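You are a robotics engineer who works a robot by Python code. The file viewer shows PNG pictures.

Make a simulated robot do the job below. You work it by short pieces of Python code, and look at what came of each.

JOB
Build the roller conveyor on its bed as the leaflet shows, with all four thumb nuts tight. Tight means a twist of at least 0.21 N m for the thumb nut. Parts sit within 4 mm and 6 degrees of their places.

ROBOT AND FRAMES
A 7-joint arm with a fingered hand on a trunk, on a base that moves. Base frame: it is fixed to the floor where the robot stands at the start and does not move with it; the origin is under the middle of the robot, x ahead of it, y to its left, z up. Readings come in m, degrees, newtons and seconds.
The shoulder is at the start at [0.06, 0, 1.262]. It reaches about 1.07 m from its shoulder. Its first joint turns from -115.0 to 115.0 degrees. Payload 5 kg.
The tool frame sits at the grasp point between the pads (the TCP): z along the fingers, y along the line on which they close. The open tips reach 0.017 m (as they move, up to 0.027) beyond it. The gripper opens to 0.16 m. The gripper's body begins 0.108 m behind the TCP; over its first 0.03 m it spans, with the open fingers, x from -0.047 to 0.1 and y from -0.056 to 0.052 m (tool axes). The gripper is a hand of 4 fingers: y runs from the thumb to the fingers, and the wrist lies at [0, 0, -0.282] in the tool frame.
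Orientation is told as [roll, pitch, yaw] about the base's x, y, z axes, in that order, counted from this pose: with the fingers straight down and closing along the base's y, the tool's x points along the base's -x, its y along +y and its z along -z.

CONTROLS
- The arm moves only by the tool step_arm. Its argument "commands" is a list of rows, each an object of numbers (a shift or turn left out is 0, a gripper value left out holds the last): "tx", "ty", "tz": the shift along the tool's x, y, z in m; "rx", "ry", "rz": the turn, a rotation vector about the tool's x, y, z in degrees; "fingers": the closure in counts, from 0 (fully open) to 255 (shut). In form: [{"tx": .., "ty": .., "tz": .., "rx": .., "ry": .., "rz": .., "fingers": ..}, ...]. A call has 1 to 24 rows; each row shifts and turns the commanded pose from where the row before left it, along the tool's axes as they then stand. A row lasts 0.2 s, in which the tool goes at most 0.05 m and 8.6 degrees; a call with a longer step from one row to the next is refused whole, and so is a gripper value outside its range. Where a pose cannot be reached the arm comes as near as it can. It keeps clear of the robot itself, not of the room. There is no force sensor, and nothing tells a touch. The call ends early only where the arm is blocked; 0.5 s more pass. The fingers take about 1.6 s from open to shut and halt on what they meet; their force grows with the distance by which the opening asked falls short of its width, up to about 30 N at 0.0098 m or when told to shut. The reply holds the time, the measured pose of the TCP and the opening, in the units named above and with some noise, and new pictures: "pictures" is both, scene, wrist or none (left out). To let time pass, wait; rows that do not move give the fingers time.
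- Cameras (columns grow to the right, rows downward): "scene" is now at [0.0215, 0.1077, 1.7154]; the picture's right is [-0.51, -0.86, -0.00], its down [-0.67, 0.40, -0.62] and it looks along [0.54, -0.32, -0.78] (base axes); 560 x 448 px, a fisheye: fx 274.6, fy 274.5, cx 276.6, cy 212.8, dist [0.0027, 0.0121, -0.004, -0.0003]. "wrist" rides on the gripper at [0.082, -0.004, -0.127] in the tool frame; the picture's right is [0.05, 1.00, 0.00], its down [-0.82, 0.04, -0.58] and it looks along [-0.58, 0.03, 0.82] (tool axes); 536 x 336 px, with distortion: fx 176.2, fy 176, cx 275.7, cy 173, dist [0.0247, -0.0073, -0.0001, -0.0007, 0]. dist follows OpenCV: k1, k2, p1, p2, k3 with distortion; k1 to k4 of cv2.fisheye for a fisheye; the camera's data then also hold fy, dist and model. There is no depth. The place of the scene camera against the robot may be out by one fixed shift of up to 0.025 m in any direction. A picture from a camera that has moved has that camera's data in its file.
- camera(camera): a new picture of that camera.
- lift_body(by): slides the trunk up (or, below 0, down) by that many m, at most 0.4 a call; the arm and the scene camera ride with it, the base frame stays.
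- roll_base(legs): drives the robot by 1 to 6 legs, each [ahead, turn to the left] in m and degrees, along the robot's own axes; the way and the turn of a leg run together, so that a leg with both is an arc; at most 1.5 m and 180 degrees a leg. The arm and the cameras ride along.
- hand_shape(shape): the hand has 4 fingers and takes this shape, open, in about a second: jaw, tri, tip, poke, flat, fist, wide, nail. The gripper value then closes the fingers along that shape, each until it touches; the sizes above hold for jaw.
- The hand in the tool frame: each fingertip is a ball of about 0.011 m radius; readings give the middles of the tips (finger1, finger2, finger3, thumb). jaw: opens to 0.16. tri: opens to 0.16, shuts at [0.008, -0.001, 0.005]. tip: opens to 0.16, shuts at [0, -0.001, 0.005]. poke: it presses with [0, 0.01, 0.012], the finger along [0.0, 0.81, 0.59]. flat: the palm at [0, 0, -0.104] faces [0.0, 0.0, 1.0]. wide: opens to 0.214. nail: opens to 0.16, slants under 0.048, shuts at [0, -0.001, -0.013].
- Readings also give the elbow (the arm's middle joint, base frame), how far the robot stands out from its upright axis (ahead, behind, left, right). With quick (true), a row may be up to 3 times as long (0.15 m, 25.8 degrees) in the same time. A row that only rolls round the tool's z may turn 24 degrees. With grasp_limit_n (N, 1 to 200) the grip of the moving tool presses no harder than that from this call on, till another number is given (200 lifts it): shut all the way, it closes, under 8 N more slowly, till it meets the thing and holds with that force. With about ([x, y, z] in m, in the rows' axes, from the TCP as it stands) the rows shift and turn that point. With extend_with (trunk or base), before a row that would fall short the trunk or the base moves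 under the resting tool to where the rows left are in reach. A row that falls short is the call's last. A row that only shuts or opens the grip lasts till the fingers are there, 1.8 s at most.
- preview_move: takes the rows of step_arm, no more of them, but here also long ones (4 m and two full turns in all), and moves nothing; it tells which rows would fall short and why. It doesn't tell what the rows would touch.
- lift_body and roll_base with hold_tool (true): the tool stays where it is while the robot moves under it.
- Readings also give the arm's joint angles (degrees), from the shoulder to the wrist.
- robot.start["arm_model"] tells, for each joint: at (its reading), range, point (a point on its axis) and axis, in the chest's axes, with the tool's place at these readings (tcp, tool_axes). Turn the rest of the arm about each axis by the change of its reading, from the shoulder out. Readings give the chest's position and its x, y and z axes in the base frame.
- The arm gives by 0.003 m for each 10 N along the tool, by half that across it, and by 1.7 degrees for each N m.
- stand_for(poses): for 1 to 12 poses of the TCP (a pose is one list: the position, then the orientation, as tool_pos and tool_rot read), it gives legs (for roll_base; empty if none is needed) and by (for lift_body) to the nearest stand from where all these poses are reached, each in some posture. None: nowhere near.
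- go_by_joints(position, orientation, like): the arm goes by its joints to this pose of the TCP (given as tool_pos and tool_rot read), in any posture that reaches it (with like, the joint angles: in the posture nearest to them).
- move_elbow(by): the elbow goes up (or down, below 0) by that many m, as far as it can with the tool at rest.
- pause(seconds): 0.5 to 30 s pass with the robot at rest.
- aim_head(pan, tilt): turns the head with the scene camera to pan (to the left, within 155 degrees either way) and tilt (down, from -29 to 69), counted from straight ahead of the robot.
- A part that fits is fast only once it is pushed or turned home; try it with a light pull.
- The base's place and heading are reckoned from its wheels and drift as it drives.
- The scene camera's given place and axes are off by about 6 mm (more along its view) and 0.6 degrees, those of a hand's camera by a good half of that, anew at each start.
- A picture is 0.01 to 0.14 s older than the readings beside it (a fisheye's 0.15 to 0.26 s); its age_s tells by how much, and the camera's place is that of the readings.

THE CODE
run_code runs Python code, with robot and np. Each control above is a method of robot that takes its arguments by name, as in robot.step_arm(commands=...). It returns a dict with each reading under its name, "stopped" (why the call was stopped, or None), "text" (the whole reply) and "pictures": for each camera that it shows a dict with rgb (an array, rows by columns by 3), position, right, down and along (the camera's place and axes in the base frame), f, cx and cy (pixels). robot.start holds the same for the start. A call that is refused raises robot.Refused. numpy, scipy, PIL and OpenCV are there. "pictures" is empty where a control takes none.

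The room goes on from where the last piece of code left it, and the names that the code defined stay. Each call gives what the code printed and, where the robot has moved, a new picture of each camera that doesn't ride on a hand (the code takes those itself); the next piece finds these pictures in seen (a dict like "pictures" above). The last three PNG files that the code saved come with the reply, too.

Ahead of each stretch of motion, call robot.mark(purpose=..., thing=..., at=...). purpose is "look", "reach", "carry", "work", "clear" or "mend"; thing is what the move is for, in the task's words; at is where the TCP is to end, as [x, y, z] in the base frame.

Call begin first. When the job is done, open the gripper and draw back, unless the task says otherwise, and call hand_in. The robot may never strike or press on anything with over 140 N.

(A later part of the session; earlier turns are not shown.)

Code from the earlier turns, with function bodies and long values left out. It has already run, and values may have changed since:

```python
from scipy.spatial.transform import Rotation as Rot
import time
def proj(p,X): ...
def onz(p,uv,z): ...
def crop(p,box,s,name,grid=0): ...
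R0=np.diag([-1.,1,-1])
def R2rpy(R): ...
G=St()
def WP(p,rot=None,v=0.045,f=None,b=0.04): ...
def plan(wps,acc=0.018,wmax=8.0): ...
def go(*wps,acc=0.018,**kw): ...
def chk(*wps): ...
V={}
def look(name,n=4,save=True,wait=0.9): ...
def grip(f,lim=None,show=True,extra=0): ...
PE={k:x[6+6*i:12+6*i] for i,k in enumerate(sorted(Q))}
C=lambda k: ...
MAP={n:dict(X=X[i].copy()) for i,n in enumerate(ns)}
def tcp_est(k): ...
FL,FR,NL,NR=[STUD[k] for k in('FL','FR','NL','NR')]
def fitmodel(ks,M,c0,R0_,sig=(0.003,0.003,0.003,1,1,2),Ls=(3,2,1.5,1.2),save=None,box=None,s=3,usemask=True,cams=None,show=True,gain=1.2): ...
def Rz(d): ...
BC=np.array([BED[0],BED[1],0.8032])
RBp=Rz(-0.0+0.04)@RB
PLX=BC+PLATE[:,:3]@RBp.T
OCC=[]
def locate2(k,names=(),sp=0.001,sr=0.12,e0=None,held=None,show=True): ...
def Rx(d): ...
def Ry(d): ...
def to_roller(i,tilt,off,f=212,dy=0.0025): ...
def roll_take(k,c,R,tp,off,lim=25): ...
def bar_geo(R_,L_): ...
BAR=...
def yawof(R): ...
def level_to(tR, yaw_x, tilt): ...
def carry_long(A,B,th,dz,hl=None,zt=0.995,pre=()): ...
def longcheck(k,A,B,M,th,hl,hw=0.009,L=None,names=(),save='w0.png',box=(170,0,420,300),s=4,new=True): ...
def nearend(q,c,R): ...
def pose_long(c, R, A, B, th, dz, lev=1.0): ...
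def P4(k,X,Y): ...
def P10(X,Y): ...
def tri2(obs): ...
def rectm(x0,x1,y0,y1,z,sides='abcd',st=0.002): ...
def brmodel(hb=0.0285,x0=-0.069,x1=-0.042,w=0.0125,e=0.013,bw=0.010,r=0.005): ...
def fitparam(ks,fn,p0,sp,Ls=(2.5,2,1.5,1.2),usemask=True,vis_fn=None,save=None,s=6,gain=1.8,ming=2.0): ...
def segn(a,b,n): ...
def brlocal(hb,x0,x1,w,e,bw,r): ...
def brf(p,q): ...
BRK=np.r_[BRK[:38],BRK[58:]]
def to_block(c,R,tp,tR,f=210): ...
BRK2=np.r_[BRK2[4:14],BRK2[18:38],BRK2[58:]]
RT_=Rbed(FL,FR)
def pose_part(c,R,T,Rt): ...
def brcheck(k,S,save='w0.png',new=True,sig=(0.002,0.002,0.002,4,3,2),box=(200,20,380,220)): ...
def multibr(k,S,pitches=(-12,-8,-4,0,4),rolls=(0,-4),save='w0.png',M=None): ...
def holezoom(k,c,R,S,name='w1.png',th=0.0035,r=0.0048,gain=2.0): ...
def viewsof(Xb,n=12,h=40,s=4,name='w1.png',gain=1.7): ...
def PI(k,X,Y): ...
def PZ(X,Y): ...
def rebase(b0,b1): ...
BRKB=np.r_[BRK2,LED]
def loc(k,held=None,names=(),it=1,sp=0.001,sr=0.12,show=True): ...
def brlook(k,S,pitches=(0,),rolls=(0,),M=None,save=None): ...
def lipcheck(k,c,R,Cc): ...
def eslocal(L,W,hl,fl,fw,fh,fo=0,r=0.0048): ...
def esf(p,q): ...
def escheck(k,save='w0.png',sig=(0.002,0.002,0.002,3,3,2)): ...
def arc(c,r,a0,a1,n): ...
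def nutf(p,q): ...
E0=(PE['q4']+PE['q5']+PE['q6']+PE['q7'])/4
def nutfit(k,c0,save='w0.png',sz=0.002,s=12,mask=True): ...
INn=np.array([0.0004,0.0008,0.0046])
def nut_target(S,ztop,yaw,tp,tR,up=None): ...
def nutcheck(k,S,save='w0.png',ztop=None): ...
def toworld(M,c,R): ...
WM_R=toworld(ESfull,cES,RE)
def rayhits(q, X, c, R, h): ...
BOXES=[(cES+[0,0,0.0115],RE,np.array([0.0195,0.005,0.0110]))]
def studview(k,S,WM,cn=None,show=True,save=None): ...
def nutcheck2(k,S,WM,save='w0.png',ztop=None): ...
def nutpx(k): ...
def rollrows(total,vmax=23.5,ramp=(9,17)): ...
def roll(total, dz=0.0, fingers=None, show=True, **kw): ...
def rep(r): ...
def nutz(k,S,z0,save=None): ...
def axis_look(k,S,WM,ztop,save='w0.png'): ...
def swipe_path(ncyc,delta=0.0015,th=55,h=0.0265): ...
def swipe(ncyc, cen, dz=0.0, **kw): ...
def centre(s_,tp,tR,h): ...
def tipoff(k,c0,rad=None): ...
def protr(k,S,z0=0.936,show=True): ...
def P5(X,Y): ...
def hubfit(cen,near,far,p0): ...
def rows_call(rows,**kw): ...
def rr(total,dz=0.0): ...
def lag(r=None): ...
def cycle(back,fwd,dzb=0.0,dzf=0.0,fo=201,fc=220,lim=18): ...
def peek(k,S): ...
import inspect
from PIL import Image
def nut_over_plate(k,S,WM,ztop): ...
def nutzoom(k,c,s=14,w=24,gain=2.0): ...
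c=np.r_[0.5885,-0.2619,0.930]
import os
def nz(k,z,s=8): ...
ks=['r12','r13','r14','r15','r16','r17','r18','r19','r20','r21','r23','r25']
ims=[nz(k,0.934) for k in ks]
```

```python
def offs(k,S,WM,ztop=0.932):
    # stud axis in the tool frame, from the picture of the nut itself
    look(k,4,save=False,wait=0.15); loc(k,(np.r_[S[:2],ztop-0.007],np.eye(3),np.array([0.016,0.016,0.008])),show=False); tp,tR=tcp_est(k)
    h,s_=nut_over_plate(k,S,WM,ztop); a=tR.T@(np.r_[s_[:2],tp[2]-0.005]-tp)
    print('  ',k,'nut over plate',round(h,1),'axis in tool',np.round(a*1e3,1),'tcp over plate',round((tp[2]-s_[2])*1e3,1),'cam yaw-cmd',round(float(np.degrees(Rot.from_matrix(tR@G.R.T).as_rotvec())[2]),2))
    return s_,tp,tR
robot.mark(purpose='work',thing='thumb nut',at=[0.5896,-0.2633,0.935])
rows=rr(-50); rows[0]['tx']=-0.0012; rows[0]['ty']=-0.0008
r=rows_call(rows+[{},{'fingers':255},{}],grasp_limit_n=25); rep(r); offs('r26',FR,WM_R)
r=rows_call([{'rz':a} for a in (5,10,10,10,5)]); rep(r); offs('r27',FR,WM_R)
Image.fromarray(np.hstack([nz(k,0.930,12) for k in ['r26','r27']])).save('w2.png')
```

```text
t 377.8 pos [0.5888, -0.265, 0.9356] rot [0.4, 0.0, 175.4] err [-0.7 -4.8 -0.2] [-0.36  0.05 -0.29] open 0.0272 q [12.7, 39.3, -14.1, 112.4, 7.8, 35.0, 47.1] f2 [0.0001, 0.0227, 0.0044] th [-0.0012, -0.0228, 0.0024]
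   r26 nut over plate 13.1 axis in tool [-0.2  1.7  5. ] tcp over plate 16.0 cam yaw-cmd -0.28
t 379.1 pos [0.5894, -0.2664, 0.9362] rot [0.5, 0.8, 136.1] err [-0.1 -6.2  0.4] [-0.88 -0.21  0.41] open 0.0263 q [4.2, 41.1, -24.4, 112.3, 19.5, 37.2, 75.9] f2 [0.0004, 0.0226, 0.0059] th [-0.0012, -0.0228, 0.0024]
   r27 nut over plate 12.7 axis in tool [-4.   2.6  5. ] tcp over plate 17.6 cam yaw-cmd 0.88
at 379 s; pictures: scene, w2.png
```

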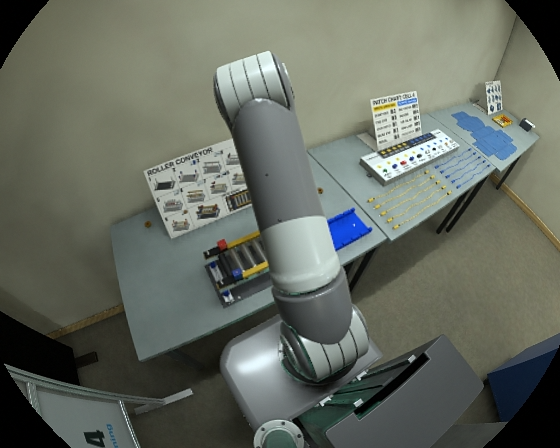

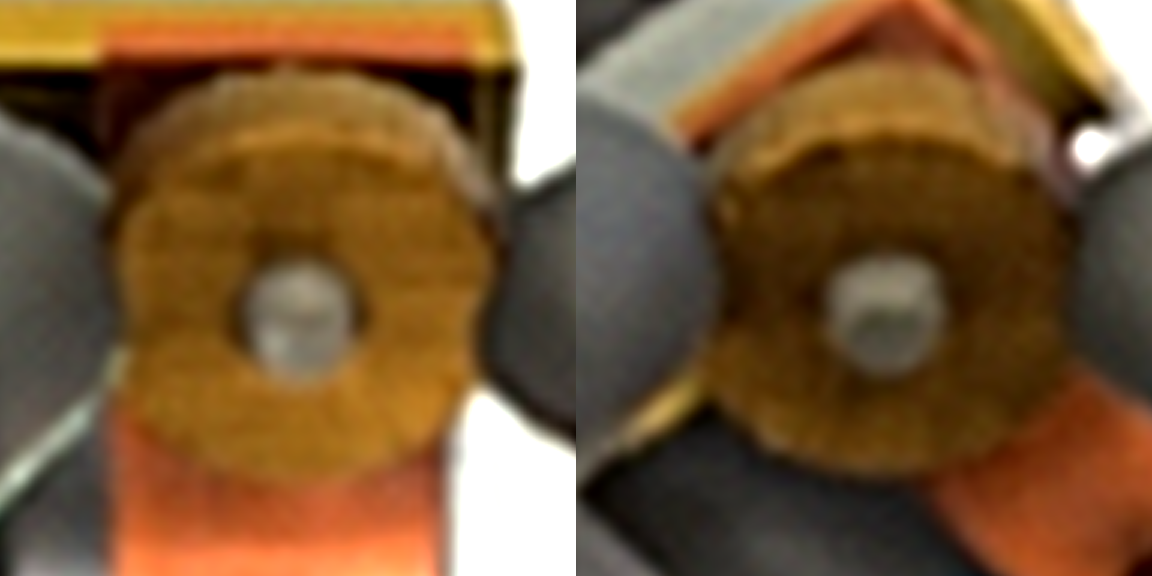

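```python
for k,v in MAP.items():
    print(k,{a:(np.round(b,4).tolist() if isinstance(b,np.ndarray) and b.size<10 else (b.shape if isinstance(b,np.ndarray) else b)) for a,b in v.items()})
print(BOXES)
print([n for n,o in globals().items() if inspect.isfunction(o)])
print([ (k,np.round(V[k]['tp'],3).tolist(),np.round(R2rpy(V[k]['tR']),0).tolist()) for k in V if 'tp' in V[k]][-45:])
print([k for k in V if 'tp' not in V[k]])
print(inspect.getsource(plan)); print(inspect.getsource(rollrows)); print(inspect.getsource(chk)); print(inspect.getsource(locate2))
```

```text
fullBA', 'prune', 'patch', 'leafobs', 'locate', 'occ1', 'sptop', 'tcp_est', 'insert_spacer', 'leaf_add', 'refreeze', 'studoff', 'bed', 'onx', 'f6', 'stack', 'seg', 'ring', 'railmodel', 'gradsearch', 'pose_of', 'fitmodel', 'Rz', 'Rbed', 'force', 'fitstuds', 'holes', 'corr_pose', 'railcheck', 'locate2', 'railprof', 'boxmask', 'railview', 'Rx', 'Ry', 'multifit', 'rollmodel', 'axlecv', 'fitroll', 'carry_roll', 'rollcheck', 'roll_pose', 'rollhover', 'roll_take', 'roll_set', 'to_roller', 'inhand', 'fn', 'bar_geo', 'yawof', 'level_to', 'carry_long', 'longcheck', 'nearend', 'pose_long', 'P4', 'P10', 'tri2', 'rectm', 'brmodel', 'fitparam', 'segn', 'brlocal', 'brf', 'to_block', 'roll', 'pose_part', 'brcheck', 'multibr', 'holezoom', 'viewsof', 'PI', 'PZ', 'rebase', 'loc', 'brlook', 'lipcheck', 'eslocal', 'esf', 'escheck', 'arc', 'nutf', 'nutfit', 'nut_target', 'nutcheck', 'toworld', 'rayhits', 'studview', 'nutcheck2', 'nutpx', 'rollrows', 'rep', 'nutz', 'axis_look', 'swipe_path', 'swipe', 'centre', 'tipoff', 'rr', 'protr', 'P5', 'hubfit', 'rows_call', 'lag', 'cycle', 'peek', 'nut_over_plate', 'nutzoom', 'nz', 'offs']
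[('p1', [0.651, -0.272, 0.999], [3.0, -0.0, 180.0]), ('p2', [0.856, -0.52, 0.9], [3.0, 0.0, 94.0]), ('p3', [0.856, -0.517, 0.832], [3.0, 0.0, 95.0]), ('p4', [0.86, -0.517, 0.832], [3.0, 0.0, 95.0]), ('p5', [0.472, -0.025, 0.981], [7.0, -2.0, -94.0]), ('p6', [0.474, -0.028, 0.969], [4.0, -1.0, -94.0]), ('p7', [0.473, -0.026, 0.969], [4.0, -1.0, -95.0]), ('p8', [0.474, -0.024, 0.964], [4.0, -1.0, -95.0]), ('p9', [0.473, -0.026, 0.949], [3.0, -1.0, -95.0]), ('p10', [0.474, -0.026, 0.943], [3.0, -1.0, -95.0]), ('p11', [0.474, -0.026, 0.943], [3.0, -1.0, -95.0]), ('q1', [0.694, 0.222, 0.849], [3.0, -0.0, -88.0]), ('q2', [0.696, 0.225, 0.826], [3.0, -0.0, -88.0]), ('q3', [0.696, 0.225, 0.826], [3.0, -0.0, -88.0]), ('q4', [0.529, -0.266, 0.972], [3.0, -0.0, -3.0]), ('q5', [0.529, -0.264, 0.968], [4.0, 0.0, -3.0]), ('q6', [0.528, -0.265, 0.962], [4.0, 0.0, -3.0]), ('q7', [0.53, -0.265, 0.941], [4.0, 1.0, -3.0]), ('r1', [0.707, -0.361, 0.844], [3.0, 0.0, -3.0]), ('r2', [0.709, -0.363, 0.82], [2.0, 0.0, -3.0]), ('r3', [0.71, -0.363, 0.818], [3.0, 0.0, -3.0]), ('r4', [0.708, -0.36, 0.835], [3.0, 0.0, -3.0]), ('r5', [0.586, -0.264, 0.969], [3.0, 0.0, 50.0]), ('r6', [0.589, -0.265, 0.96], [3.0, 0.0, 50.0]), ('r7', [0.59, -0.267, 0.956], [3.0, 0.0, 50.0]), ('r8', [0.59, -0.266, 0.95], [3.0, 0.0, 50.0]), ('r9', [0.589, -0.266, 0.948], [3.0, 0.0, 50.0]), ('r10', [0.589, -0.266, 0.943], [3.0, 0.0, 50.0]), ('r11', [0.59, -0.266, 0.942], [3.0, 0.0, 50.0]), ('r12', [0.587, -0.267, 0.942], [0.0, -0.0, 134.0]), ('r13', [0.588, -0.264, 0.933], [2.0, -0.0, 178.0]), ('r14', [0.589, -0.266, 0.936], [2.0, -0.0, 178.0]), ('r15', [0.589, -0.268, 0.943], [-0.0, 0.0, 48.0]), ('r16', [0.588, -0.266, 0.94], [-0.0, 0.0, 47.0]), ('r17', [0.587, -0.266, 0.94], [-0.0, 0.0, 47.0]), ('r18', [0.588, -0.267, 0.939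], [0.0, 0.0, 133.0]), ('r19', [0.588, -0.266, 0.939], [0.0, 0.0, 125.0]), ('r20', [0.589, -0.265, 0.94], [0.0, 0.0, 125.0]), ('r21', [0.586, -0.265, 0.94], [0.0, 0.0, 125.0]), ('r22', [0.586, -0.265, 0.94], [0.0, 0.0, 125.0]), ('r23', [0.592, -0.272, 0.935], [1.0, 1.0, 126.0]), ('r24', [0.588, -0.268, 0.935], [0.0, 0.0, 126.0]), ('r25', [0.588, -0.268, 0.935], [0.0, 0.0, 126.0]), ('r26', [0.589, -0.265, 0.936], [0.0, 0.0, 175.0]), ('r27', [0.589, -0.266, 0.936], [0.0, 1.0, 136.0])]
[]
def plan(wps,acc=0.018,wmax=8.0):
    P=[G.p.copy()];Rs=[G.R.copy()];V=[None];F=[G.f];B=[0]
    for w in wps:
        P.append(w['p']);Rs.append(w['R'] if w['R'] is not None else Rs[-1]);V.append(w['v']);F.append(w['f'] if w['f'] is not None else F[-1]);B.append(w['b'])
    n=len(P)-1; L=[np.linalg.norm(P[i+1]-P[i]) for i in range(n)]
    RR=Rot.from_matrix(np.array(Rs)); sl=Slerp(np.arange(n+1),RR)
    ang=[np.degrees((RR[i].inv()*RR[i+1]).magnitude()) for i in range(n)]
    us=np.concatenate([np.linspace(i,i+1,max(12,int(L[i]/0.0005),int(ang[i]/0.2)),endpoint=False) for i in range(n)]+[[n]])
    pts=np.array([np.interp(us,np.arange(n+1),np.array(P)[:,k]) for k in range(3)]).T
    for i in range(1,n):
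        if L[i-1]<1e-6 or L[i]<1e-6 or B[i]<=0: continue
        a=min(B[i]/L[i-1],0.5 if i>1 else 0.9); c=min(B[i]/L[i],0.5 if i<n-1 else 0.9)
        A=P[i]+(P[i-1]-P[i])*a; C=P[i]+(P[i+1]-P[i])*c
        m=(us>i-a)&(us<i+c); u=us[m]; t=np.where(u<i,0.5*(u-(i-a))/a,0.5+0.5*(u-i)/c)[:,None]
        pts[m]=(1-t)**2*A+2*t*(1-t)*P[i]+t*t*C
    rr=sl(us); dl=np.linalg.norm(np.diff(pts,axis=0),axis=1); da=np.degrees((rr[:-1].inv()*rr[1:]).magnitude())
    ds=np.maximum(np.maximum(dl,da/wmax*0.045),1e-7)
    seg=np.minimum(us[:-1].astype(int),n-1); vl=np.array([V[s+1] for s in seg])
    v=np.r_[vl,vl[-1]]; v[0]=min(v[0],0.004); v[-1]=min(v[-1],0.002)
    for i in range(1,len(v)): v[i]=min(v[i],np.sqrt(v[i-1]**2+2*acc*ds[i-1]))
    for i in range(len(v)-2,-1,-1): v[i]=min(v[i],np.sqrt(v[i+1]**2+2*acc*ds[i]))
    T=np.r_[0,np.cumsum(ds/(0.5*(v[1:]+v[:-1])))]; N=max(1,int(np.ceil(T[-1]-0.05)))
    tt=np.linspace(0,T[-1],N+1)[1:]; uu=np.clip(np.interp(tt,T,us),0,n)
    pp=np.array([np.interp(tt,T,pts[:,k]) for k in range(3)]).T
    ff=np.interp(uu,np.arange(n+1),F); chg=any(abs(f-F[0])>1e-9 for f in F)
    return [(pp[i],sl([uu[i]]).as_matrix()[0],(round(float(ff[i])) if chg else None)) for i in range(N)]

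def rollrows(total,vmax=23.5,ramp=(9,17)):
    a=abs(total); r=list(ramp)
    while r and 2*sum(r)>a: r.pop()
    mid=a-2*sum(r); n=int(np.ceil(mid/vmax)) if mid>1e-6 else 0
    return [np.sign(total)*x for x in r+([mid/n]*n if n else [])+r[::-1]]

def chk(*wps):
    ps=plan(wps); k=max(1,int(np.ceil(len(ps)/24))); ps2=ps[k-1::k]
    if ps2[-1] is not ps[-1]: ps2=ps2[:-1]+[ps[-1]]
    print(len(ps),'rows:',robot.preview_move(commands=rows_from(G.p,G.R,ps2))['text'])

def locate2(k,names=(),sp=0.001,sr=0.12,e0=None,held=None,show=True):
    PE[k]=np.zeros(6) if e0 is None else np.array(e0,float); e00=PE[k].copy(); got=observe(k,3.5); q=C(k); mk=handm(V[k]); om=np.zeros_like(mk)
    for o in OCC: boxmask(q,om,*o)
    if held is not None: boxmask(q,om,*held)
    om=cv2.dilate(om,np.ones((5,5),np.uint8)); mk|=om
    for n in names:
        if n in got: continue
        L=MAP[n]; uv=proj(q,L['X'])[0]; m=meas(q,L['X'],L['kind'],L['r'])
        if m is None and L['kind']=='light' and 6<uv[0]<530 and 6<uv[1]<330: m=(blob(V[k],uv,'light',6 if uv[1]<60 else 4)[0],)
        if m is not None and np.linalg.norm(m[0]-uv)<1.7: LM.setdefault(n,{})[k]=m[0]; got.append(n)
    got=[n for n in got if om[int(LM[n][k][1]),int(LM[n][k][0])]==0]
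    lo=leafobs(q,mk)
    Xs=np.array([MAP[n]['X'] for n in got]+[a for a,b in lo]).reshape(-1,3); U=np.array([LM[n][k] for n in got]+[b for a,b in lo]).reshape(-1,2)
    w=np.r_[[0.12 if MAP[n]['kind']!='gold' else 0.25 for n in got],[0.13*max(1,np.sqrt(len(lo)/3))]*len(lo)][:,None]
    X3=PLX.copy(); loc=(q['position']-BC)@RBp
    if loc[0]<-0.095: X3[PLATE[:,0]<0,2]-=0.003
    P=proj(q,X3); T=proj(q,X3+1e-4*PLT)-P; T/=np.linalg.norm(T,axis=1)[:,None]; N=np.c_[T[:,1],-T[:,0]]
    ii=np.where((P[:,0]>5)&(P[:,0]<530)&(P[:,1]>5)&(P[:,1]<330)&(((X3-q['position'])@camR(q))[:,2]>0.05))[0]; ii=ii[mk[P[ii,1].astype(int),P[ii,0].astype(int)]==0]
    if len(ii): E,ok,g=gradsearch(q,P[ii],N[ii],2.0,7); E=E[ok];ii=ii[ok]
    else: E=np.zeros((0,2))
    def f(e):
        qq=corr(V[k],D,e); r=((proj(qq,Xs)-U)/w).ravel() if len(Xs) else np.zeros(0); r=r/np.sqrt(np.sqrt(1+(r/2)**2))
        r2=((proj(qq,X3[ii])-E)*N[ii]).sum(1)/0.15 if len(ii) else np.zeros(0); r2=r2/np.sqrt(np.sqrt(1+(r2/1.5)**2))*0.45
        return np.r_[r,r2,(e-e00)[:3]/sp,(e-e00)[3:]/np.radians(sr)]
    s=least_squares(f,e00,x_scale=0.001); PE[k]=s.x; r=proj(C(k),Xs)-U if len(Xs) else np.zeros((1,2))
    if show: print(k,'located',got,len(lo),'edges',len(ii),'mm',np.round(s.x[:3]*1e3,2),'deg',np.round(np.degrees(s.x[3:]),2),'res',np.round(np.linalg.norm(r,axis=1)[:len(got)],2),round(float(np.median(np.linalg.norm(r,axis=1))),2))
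at 379 s; pictures: none, as the robot has not moved
```

```python
for k,v in MAP.items():
    if not k.startswith('L'): print(k,np.round(v['X'],4).tolist(),v['kind'],v.get('on'))
print(BOXES); print(OCC); print(BC,RBp)
crop(V['r1'],(0,0,536,336),2,'w0.png'); crop(V['p1'],(0,0,536,336),2,'w1.png')
print(np.round(PLX.min(0),3),np.round(PLX.max(0),3))
print(WM_R.shape,BRK.shape,BRK2.shape,BRKB.shape,BAR.shape); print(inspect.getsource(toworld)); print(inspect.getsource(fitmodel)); print(RT_)
```

```text
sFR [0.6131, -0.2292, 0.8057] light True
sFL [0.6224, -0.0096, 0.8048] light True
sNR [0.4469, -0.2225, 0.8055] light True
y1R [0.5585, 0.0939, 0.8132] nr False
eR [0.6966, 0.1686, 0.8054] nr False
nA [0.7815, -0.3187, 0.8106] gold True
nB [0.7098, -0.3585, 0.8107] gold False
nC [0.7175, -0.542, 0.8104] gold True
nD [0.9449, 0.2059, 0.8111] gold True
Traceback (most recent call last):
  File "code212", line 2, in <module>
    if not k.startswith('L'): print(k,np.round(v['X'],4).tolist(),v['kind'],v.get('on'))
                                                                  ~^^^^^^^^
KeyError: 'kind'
at 379 s; pictures: none, as the robot has not moved
```

```python
print([k for k in MAP])
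print(BOXES); print(OCC); print(BC,RBp)
crop(V['r1'],(0,0,536,336),2,'w0.png'); crop(V['p1'],(0,0,536,336),2,'w1.png')
print(np.round(PLX.min(0),3),np.round(PLX.max(0),3))
for n in ['WM_R','BRK','BRK2','BRKB','BAR']: print(n,np.shape(globals()[n]))
print(RT_)
```

```text
['sFR', 'sFL', 'sNR', 'y1R', 'eR', 'nA', 'nB', 'nC', 'nD', 'FR', 'sp0', 'sNL', 'y1L', 'y2L', 'y2R', 'eL', 'r2R', 'r1R', 'r1L']
[(array([ 0.5286, -0.2605,  0.9297]), array([[-0.9991, -0.0419,  0.    ],
       [ 0.0419, -0.9991,  0.    ],
       [ 0.    ,  0.    ,  1.    ]]), array([0.0195, 0.005 , 0.011 ]))]
[(array([ 0.5956, -0.1183,  0.8855]), array([[ 0.0419, -0.9991,  0.    ],
       [ 0.9991,  0.0419,  0.    ],
       [ 0.    ,  0.    ,  1.    ]]), array([0.163, 0.009, 0.012])), (array([ 0.4736, -0.1131,  0.8855]), array([[ 0.0419, -0.9991,  0.    ],
       [ 0.9991,  0.0419,  0.    ],
       [ 0.    ,  0.    ,  1.    ]]), array([0.163, 0.009, 0.012])), (array([ 0.5402, -0.01  ,  0.8926]), array([[ 0.9988,  0.0451,  0.0168],
       [-0.0451,  0.999 , -0.    ],
       [-0.0168, -0.0007,  0.9999]]), array([0.05 , 0.013, 0.013])), (array([ 0.5315, -0.22  ,  0.8917]), array([[ 0.999 ,  0.0443,  0.0092],
       [-0.0443,  0.999 , -0.    ],
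       [-0.0092, -0.0004,  1.    ]]), array([0.05 , 0.013, 0.013])), (array([ 0.5385, -0.0516,  0.8918]), array([[ 0.9991,  0.0415,  0.0033],
       [-0.0415,  0.9991,  0.    ],
       [-0.0033, -0.0001,  1.    ]]), array([0.05 , 0.013, 0.013])), (array([ 0.537 , -0.0935,  0.8921]), array([[ 0.9992,  0.04  ,  0.0025],
       [-0.04  ,  0.9992,  0.    ],
       [-0.0025, -0.0001,  1.    ]]), array([0.05 , 0.013, 0.013])), (array([ 0.5349, -0.1358,  0.8919]), array([[ 0.9993,  0.0382,  0.003 ],
       [-0.0382,  0.9993,  0.    ],
       [-0.003 , -0.0001,  1.    ]]), array([0.05 , 0.013, 0.013])), (array([ 0.5325, -0.1775,  0.8922]), array([[ 0.9991,  0.0419,  0.    ],
       [-0.0419,  0.9991,  0.    ],
       [ 0.    ,  0.    ,  1.    ]]), array([0.05 , 0.013, 0.013])), (array([ 0.5956, -0.1183,  0.906 ]), array([[-0.0419,  0.9991,  0.    ],
       [-0.9991, -0.0419, -0.    ],
       [-0.    ,  0.    ,  1.    ]]), array([0.163, 0.009, 0.007])), (array([ 0.4736, -0.1131,  0.906 ]), array([[ 0.0419, -0.9991,  0.    ],
       [ 0.9991,  0.0419,  0.    ],
       [ 0.    ,  0.    ,  1.    ]]), array([0.163, 0.009, 0.007])), (array([ 0.6005, -0.0012,  0.93  ]), array([[ 0.0419, -0.9991,  0.    ],
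       [ 0.9991,  0.0419,  0.    ],
       [ 0.    ,  0.    ,  1.    ]]), array([0.044, 0.014, 0.017])), (array([0.4785, 0.0039, 0.93  ]), array([[ 0.0419, -0.9991,  0.    ],
       [ 0.9991,  0.0419,  0.    ],
       [ 0.    ,  0.    ,  1.    ]]), array([0.044, 0.014, 0.017])), (array([ 0.5286, -0.2607,  0.915 ]), array([[-0.9991, -0.0419,  0.    ],
       [ 0.0419, -0.9991,  0.    ],
       [ 0.    ,  0.    ,  1.    ]]), array([0.076, 0.015, 0.003])), (array([ 0.5286, -0.2607,  0.929 ]), array([[-0.9991, -0.0419,  0.    ],
       [ 0.0419, -0.9991,  0.    ],
       [ 0.    ,  0.    ,  1.    ]]), array([0.021, 0.007, 0.012]))]
[ 0.5346 -0.1157  0.8032] [[ 0.9992  0.0412  0.    ]
 [-0.0412  0.9992  0.    ]
 [ 0.      0.      1.    ]]
[ 0.435 -0.229  0.803] [ 0.634 -0.003  0.803]
WM_R (162, 6)
BRK (74, 6)
BRK2 (66, 6)
BRKB (76, 6)
BAR (156, 6)
[[ 0.0419 -0.9991  0.    ]
 [ 0.9991  0.0419  0.    ]
 [ 0.      0.      1.    ]]
at 379 s; pictures: w0.png, w1.png
```

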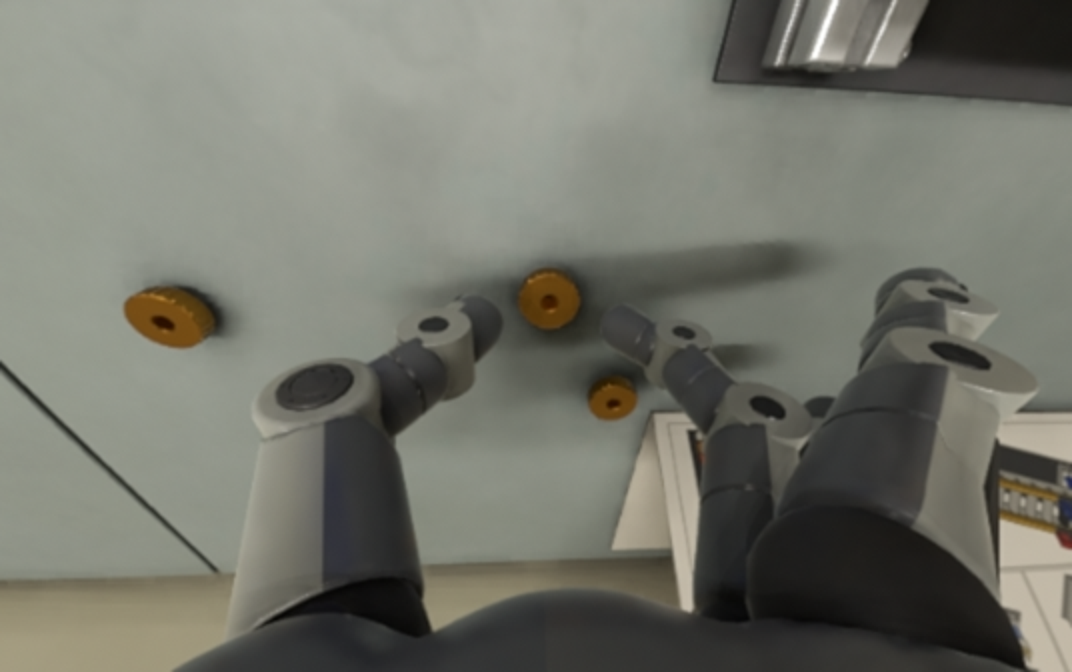

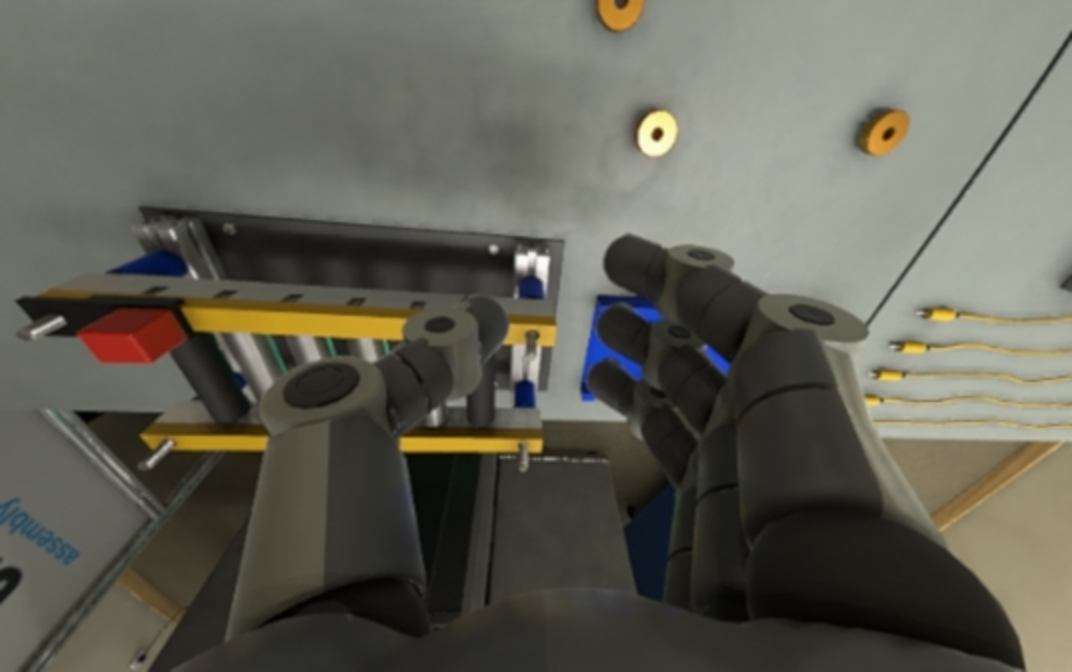

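```python
nC_=np.r_[MAP['nC']['X'][:2],0.8142]
OFF=np.array([0.002,0.003,0.0])   # commanded minus true, as of the last free poses
Rt=Rz(-117)@Rx(3)@R0
hov=nC_-Rt@INn+[0,0,0.026]+OFF
wps=[WP(G.p+[0,0,0.035],None,v=0.03,f=196,b=0.015),WP([0.65,-0.40,0.955],Rz(-170)@Rx(2)@R0,f=188,b=0.08),WP(hov+[0,0,0.03],Rt,b=0.03),WP(hov,Rt,v=0.02,f=190)]
chk(*wps,WP(hov-[0,0,0.028],Rt))
print(hov)
```

```text
19 rows: every row is in reach
fingertips at the last pose, as now bent (base frame): [[0.812, -0.56, 0.818], [0.736, -0.555, 0.813], [0.786, -0.614, 0.818], [0.695, -0.534, 0.813]]
[ 0.7183 -0.5389  0.8448]
at 379 s; pictures: scene
```

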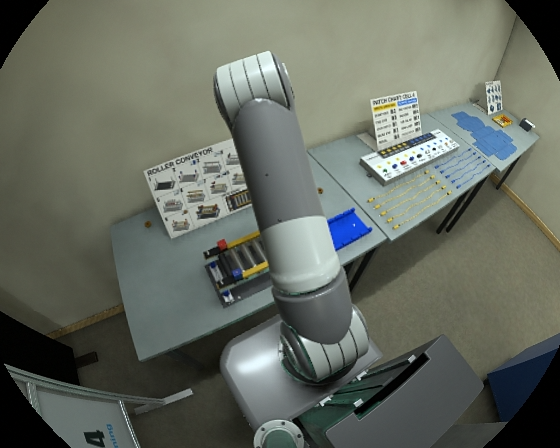

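```python
robot.mark(purpose='clear',thing='thumb nut',at=[0.589,-0.264,0.97])
r=rows_call([{'fingers':197}]); rep(r)
robot.mark(purpose='reach',thing='thumb nut',at=[0.7175,-0.542,0.818])
wps=[WP(G.p+[0,0,0.036],None,v=0.03,f=196,b=0.015),WP([0.65,-0.40,0.965],Rz(-170)@Rx(2)@R0,f=190,b=0.08),WP(hov+[0,0,0.03],Rt,b=0.03),WP(hov,Rt,v=0.02,f=190)]
go(*wps)
def nuthover(k,n,save='w0.png'):
    look(k,4,save=False,wait=0.4); PE[k]=E0.copy(); loc(k); tp,tR=tcp_est(k)
    cn=nutfit(k,np.r_[MAP[n]['X'][:2],0.8142],save=save,sz=0.0007,s=10)
    print('nut',cn,'in tool',np.round(tR.T@(cn-tp),4),'true tcp',tp,'true-cmd',np.round((tp-G.p)*1e3,1),np.round(R2rpy(tR),2))
    return cn,tp,tR
cn,tp,tR=nuthover('s1','nC'); crop(V['s1'],(0,0,536,336),2,'w1.png')
```

```text
t 380.4 pos [0.5881, -0.265, 0.936] rot [0.2, 0.3, 135.6] err [-1.4 -4.8  0.2] [-0.31 -0.05 -0.09] open 0.0364 q [4.6, 41.1, -24.1, 112.4, 19.7, 37.7, 75.7] f2 [-0.0002, 0.0275, 0.0055] th [-0.0002, -0.0297, 0.0039]
t 384.4 pos [0.7142, -0.5451, 0.844] rot [2.8, -0.3, -117.4] open 0.0406 stop None
  q [40.0, 78.9, -0.8, 42.4, -16.2, 65.5, -31.7] base [0.0779, -0.0525, -0.1] chest [0.0766, -0.0531, 1.2625]
  tips [[0.03, 0.1253, -0.0142], [-0.0006, 0.0302, 0.0063], [-0.0303, 0.1244, -0.0146], [-0.0003, -0.0316, 0.0038]]
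  rows 18 meas-cmd mm [-4.1 -6.2 -0.8] deg [-0.18  0.32 -0.4 ]
s1 located ['nC'] 0 edges 0 mm [-0.44  1.65 -1.12] deg [ 0.04 -0.1   0.21] res [0.03] 0.03
p [0.7175, -0.5408, 0.8135, 0.015, 0.0084, 0.0044] sd [0.0002, 0.0004, 0.0006, 0.0, 0.0006, 0.0001] med 0.18
nut [ 0.7175 -0.5408  0.8135] in tool [0.0021 0.0012 0.0294] true tcp [ 0.7142 -0.5414  0.8428] true-cmd [-4.2 -2.5 -2. ] [   2.91   -0.12 -117.17]
at 384 s; pictures: scene, w0.png, w1.png
```

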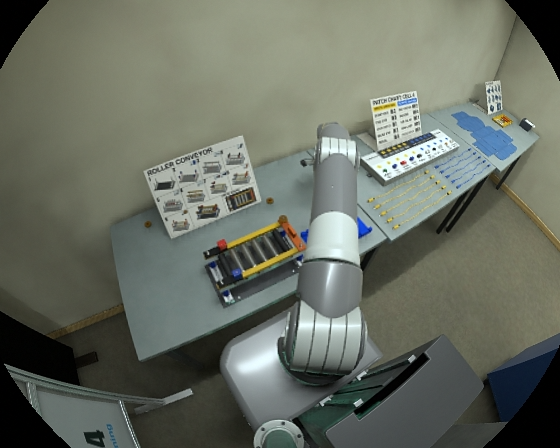

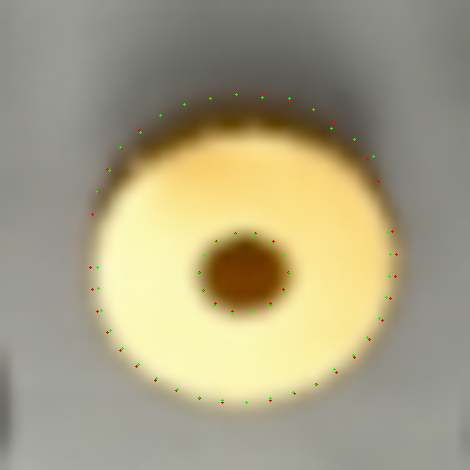

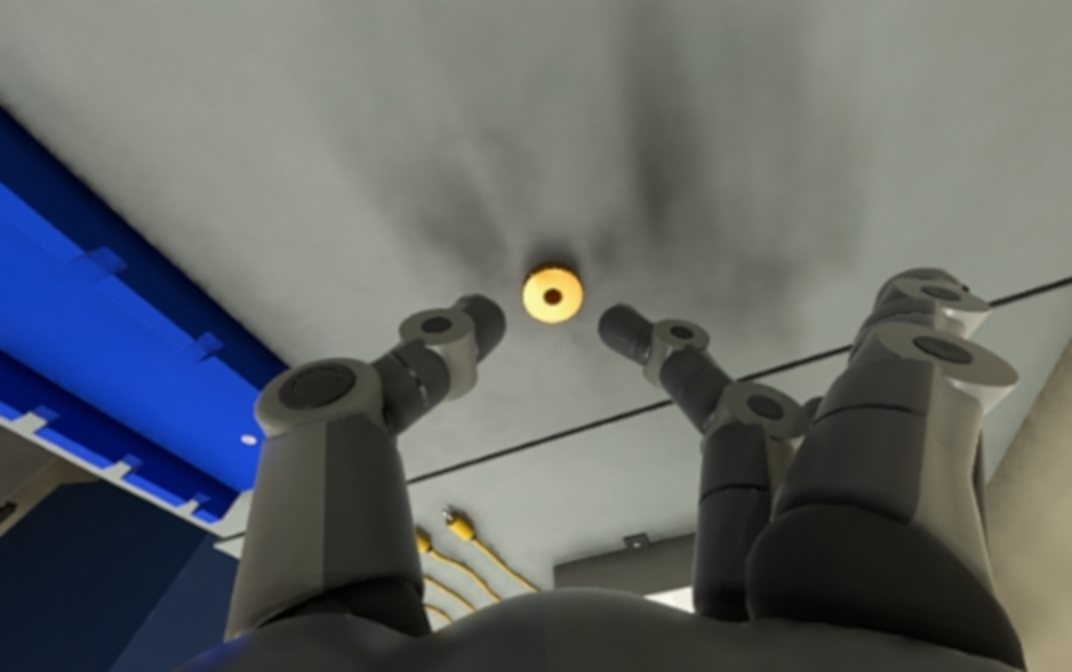

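```python
def nutdown(cn,tp,tR,k,n,want=(0.0002,0.0005,0.0041),f=194):
    d=cn-(tp+tR@np.array(want))
    go(WP(G.p+[d[0],d[1],d[2]*0.6],None,v=0.012,f=f,b=0.005),WP(G.p+d,None,v=0.005,f=f))
    look(k,4,save=False,wait=0.2); PE[k]=E0.copy(); loc(k,(np.r_[cn[:2],0.807],np.eye(3),np.array([0.016,0.016,0.008]))); tp,tR=tcp_est(k)
    c2=nutfit(k,cn,save='w0.png',sz=0.0007,s=10,mask=False)
    print('nut',c2,'in tool',np.round(tR.T@(c2-tp),4),'true tcp',tp,'true-cmd',np.round((tp-G.p)*1e3,1),np.round(R2rpy(tR),2))
    return c2,tp,tR
cn,tp,tR=nutdown(cn,tp,tR,'s2','nC'); crop(V['s2'],(170,90,400,230),5,'w1.png')
```

```text
t 385.6 pos [0.7165, -0.5437, 0.8207] rot [2.9, -0.2, -117.5] open 0.0371 stop None
  q [39.8, 82.5, -0.9, 38.8, -16.1, 65.4, -31.4] base [0.0779, -0.0525, -0.1] chest [0.0764, -0.053, 1.2626]
  tips [[0.0307, 0.1228, -0.0133], [0.0005, 0.0292, 0.0058], [-0.0299, 0.1221, -0.0131], [-0.0001, -0.0314, 0.0051]]
  rows 4 meas-cmd mm [-4.4 -5.6  1.2] deg [-0.13  0.18 -0.5 ]
s2 located [] 0 edges 0 mm [-0.22  1.26 -0.96] deg [ 0.02 -0.11  0.22] res [] 0.0
p [0.7171, -0.5408, 0.8129, 0.015, 0.009, 0.0045] sd [0.0002, 0.0004, 0.0006, 0.0, 0.0006, 0.0001] med 0.17
nut [ 0.7171 -0.5408  0.8129] in tool [-0.0007  0.0004  0.0065] true tcp [ 0.7168 -0.5398  0.8193] true-cmd [-4.1 -1.7 -0.2] [   2.99   -0.1  -117.22]
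at 386 s; pictures: scene, w0.png, w1.png
```

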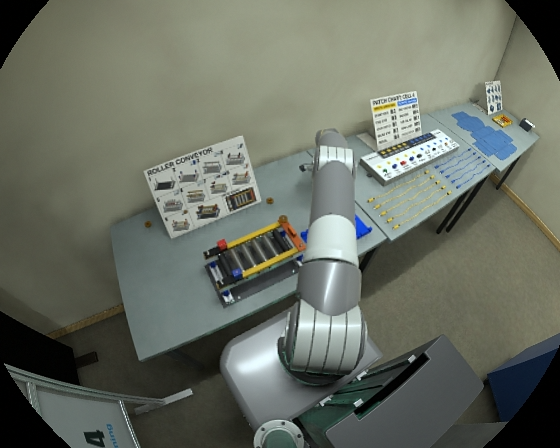

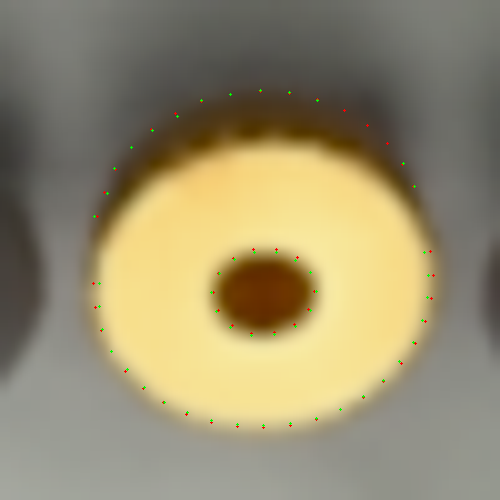

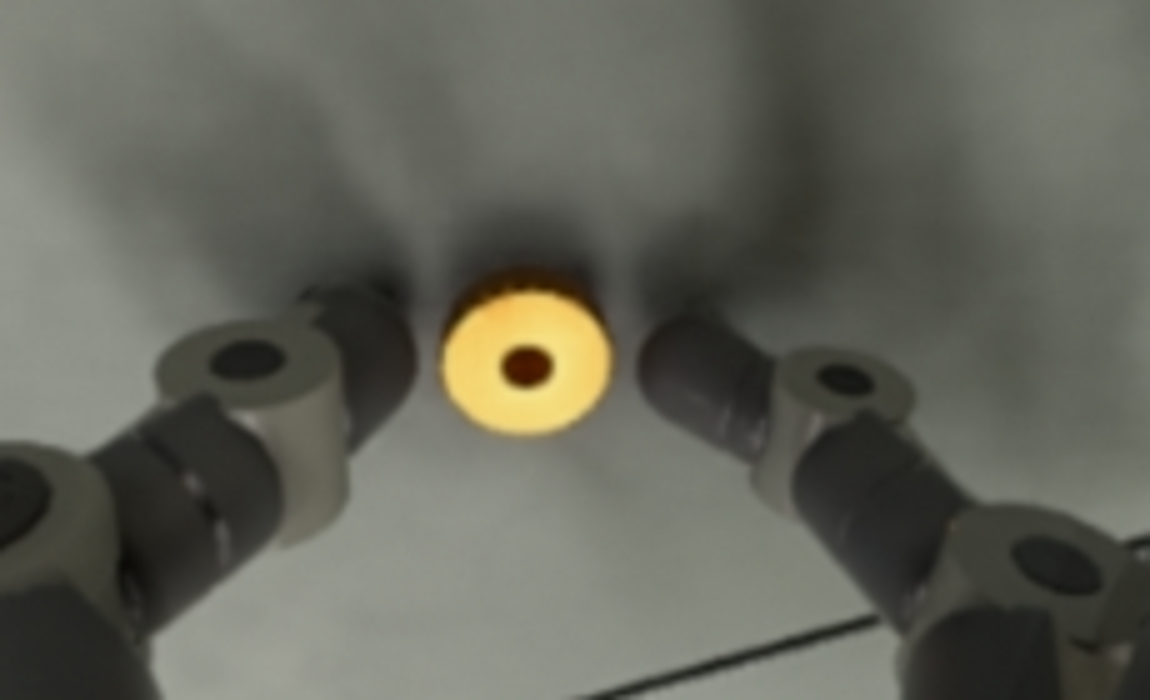

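```python
r=rows_call([{'tz':0.0024,'tx':-0.0003},{}]); rep(r)
grip(255,25); time.sleep(0.5)
MAP['nC']['on']=False
robot.mark(purpose='carry',thing='thumb nut',at=[0.4676,-0.2582,0.942])
go(WP(G.p+[0,0,0.018],None,v=0.008))
def nutheld(k):
    look(k,4,save=False,wait=0.1); PE[k]=E0.copy(); tp,tR=tcp_est(k)
    c2=nutfit(k,tp+tR@INn,save='w0.png',sz=0.001,s=10,mask=False)
    print('in tool',np.round(tR.T@(c2-tp),4),'true tcp',tp,'true-cmd',np.round((tp-G.p)*1e3,1),np.round(R2rpy(tR),2))
    return c2,tp,tR
cn,tp,tR=nutheld('s3'); crop(V['s3'],(170,90,400,230),5,'w1.png')
```

```text
t 386.3 pos [0.7177, -0.5444, 0.8201] rot [2.9, -0.2, -117.5] err [-3.2 -5.9  3. ] [-0.13  0.18 -0.5 ] open 0.0393 q [39.8, 83.0, -0.9, 38.0, -16.2, 65.8, -31.5] f2 [0.0005, 0.0292, 0.0058] th [-0.0001, -0.0321, 0.0042]
t 387.4 pos [0.7172, -0.5446, 0.8196] rot [2.7, -0.2, -117.4] open 0.0268 stop None
  q [39.8, 83.0, -1.0, 38.0, -16.3, 65.9, -31.6] base [0.0779, -0.0525, -0.1] chest [0.0763, -0.0529, 1.2625]
  tips [[0.0299, 0.1199, -0.0114], [-0.0002, 0.0214, 0.0046], [-0.0294, 0.1198, -0.0099], [0.0003, -0.0259, 0.0024]]
t 388.5 pos [0.7179, -0.5443, 0.8352] rot [2.9, -0.1, -117.5] open 0.027 stop None
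  q [39.8, 80.5, -0.9, 40.5, -16.1, 65.6, -31.6] base [0.0779, -0.0525, -0.1] chest [0.0766, -0.0531, 1.2625]
  tips [[0.0296, 0.0961, 0.0042], [0.0004, 0.0227, 0.0056], [-0.0298, 0.1031, 0.002], [0.0003, -0.0259, 0.0024]]
  rows 3 meas-cmd mm [-3.  -5.8  0.1] deg [-0.04  0.13 -0.5 ]
p [0.7168, -0.5441, 0.8293, 0.015, 0.0089, 0.0044] sd [0.0002, 0.0005, 0.0008, 0.0, 0.0005, 0.0001] med 0.08
in tool [-0.002   0.0001  0.0055] true tcp [ 0.7173 -0.5421  0.8347] true-cmd [-3.6 -3.6 -0.4] [   3.13   -0.14 -117.35]
at 389 s; pictures: scene, w0.png, w1.png
```

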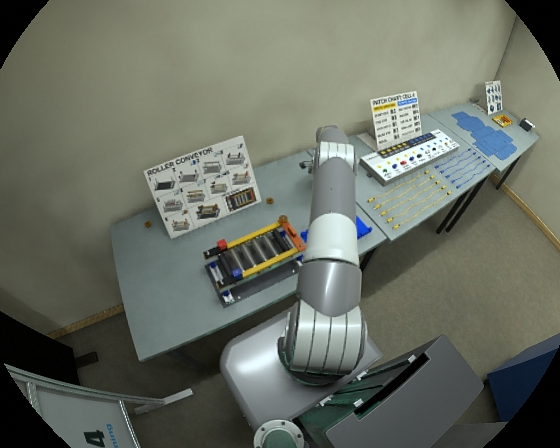

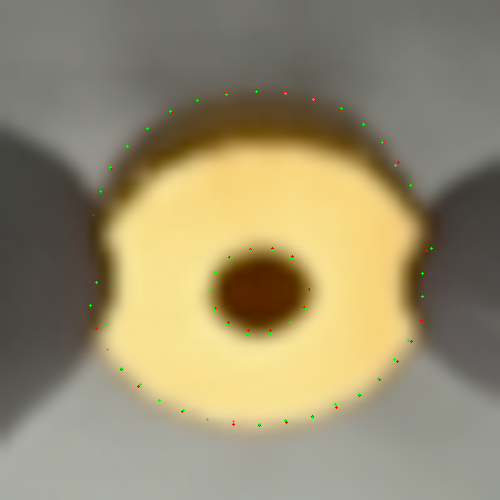

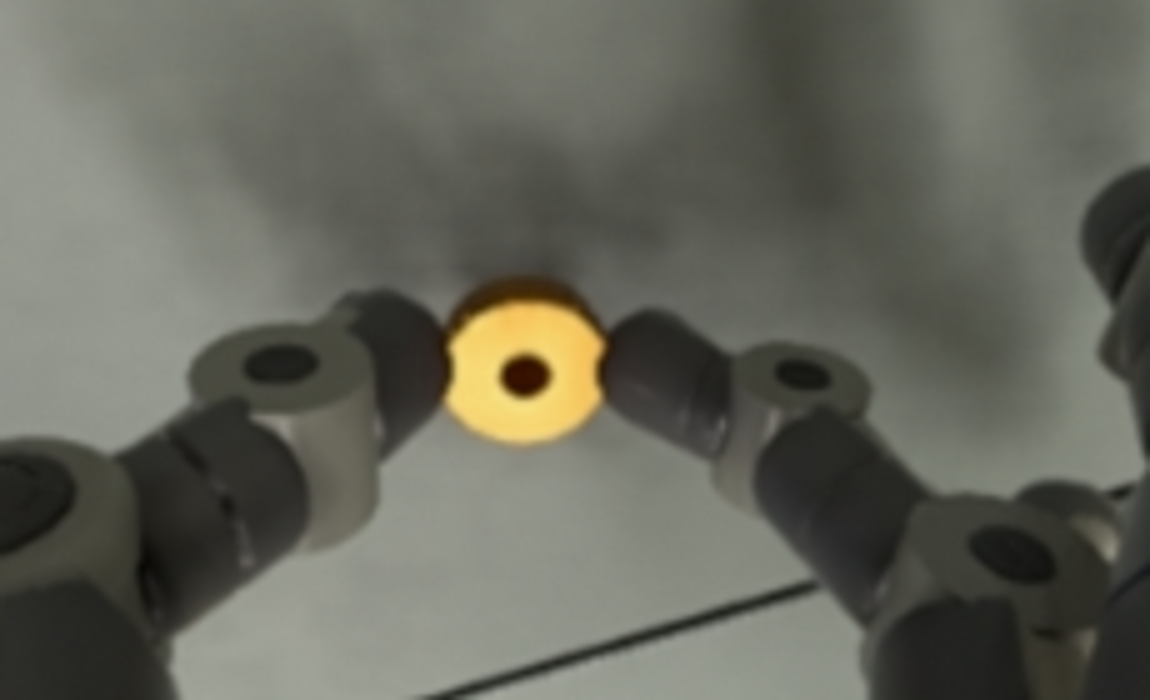

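```python
INn=np.array([-0.0014,0.0002,0.0047])
pt,Rt=nut_target(NR,0.959,-125,tp,tR)
wps=[WP(G.p+[-0.01,0.012,0.06],None,v=0.035,b=0.04),WP(pt+[0.07,-0.08,0.018],Rt,b=0.06),WP(pt+[0,0,0.014],Rt,v=0.03,b=0.012),WP(pt,Rt,v=0.01)]
chk(*wps); go(*wps)
cn,s_,tp,tR=nutcheck2('s4',NR,WM_R); crop(V['s4'],(0,0,536,336),2,'w1.png')
```

```text
14 rows: every row is in reach
fingertips at the last pose, as now bent (base frame): [[0.566, -0.287, 0.965], [0.489, -0.27, 0.959], [0.538, -0.34, 0.967], [0.449, -0.242, 0.959]]
t 391.8 pos [0.4703, -0.2575, 0.9629] rot [2.9, -0.2, -124.8] open 0.0 stop None
  q [29.3, 24.8, -1.7, 134.2, -4.2, 21.1, -2.8] base [0.0779, -0.0525, -0.1] chest [0.0771, -0.0527, 1.2631]
  tips [[0.0298, 0.1064, -0.0013], [0.0006, 0.006, 0.0064], [-0.0298, 0.1057, -0.0007], [0.0, -0.0112, 0.0029]]
  rows 14 meas-cmd mm [-1.7 -3.8 -1.2] deg [-0.3   0.17 -0.15]
s4 located [] 0 edges 0 mm [-0.22  1.26 -0.96] deg [ 0.02 -0.11  0.22] res [] 0.0
p [0.469, -0.2551, 0.9575, 0.015, 0.0089, 0.0043] sd [0.0004, 0.0004, 0.0006, 0.0, 0.0008, 0.0003] med 0.17
nut-stud [1.5 3.1 5.5] in tool [-0.0008 -0.0001  0.0048] true-cmd [-2.6 -0.7 -1.8] axis in tool [-0.0042  0.0004  0.0048]
  LOCAL nut-stud (xy, z over tip) [2.7 3.1 5.4]  stud shift [-1.2 -0.   0.1]
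at 392 s; pictures: scene, w0.png, w1.png
```

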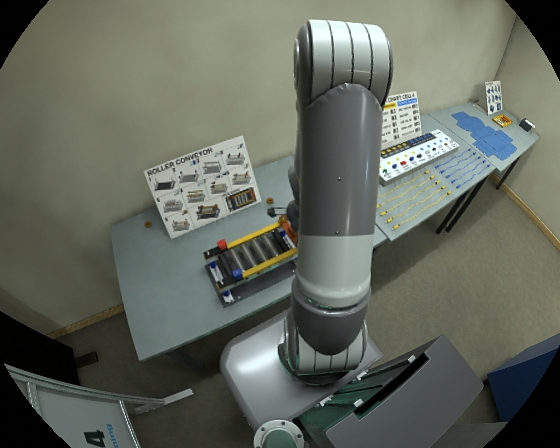

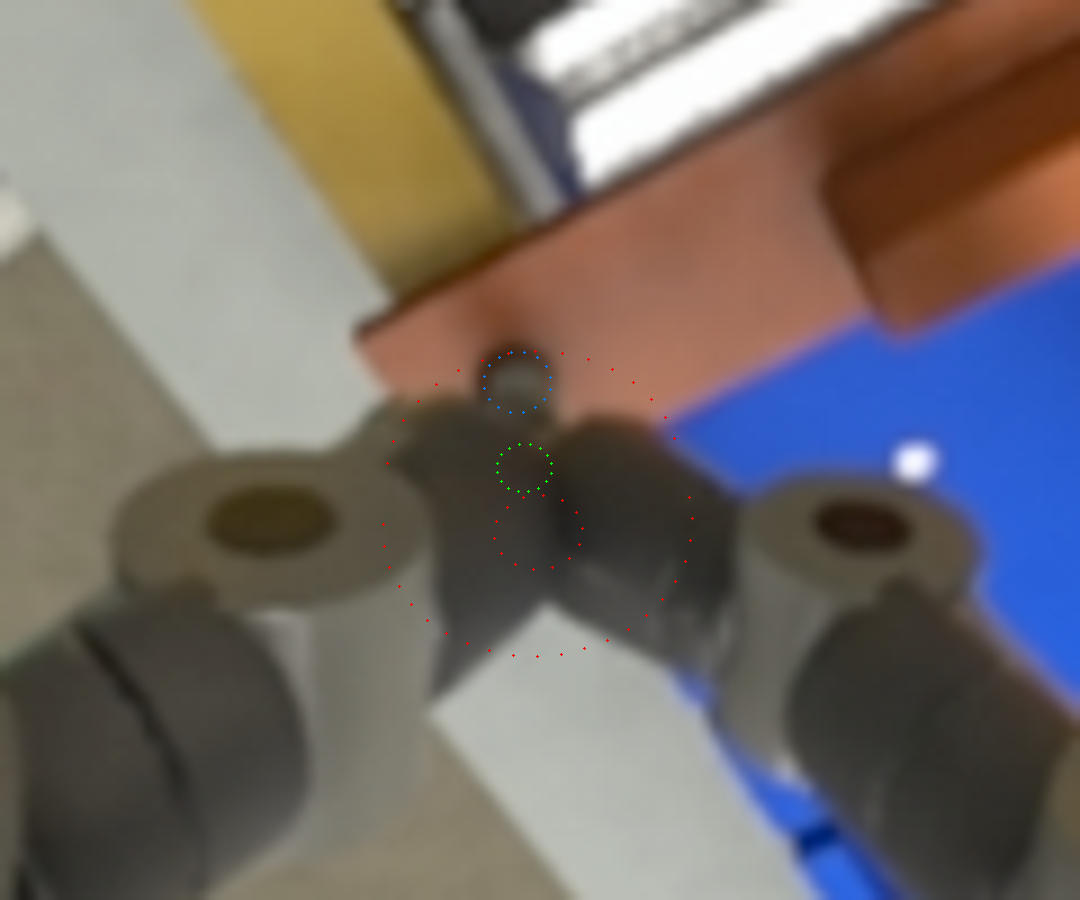

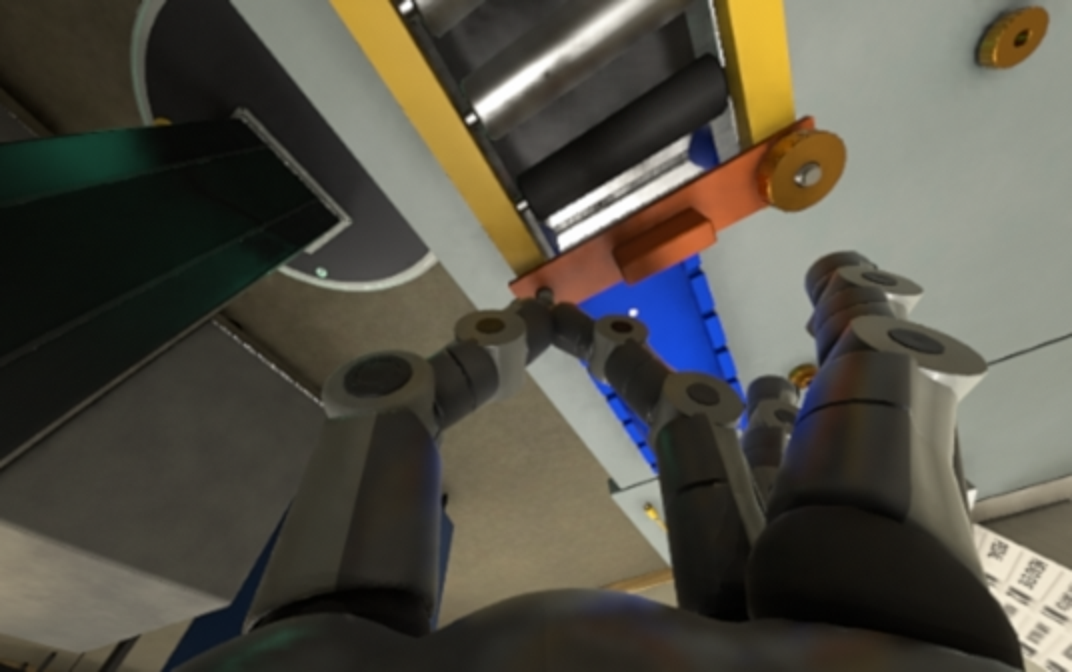

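```python
look('s5',12,save=False,wait=0.1); loc('s5')
crop(V['s5'],(370,160,440,220),14,'w0.png')
q=C('s5'); print(onz(q,np.array([[401.5,188.5]]),0.812), onz(q,np.array([[401.5,188.5]]),0.806))
print(proj(q,np.array([[0.7175,-0.541,0.8142],[0.7815,-0.3187,0.814]])))
crop(V['s3'],(255,145,300,190),20,'w1.png'); crop(V['r4'],(255,145,300,190),20,'w2.png')
for k in ['r2','r3','r4','r5','s2','s3']: print(k,V[k]['tp'],V[k]['tips'][[1,3]].tolist())
```

```text
s5 located [] 0 edges 0 mm [-0.22  1.26 -0.96] deg [ 0.02 -0.11  0.22] res [] 0.0
[[ 0.6198 -0.543   0.812 ]] [[ 0.6223 -0.5509  0.806 ]]
[[454.4098 167.4193]
 [511.5546  18.4499]]
r2 [ 0.7089 -0.3628  0.8197] [[0.0, 0.0287, 0.0066], [-0.0002, -0.0305, 0.0042]]
r3 [ 0.7101 -0.3632  0.8185] [[-0.0006, 0.0224, 0.0066], [0.0002, -0.0242, 0.0025]]
r4 [ 0.7077 -0.3602  0.8347] [[-0.0006, 0.0224, 0.0066], [0.0002, -0.0242, 0.0025]]
r5 [ 0.5863 -0.2638  0.9687] [[-0.0006, 0.0224, 0.0066], [0.0002, -0.0242, 0.0025]]
s2 [ 0.7165 -0.5437  0.8207] [[0.0005, 0.0292, 0.0058], [-0.0001, -0.0314, 0.0051]]
s3 [ 0.7179 -0.5443  0.8352] [[0.0004, 0.0227, 0.0056], [0.0003, -0.0259, 0.0024]]
at 392 s; pictures: w0.png, w1.png, w2.png
```

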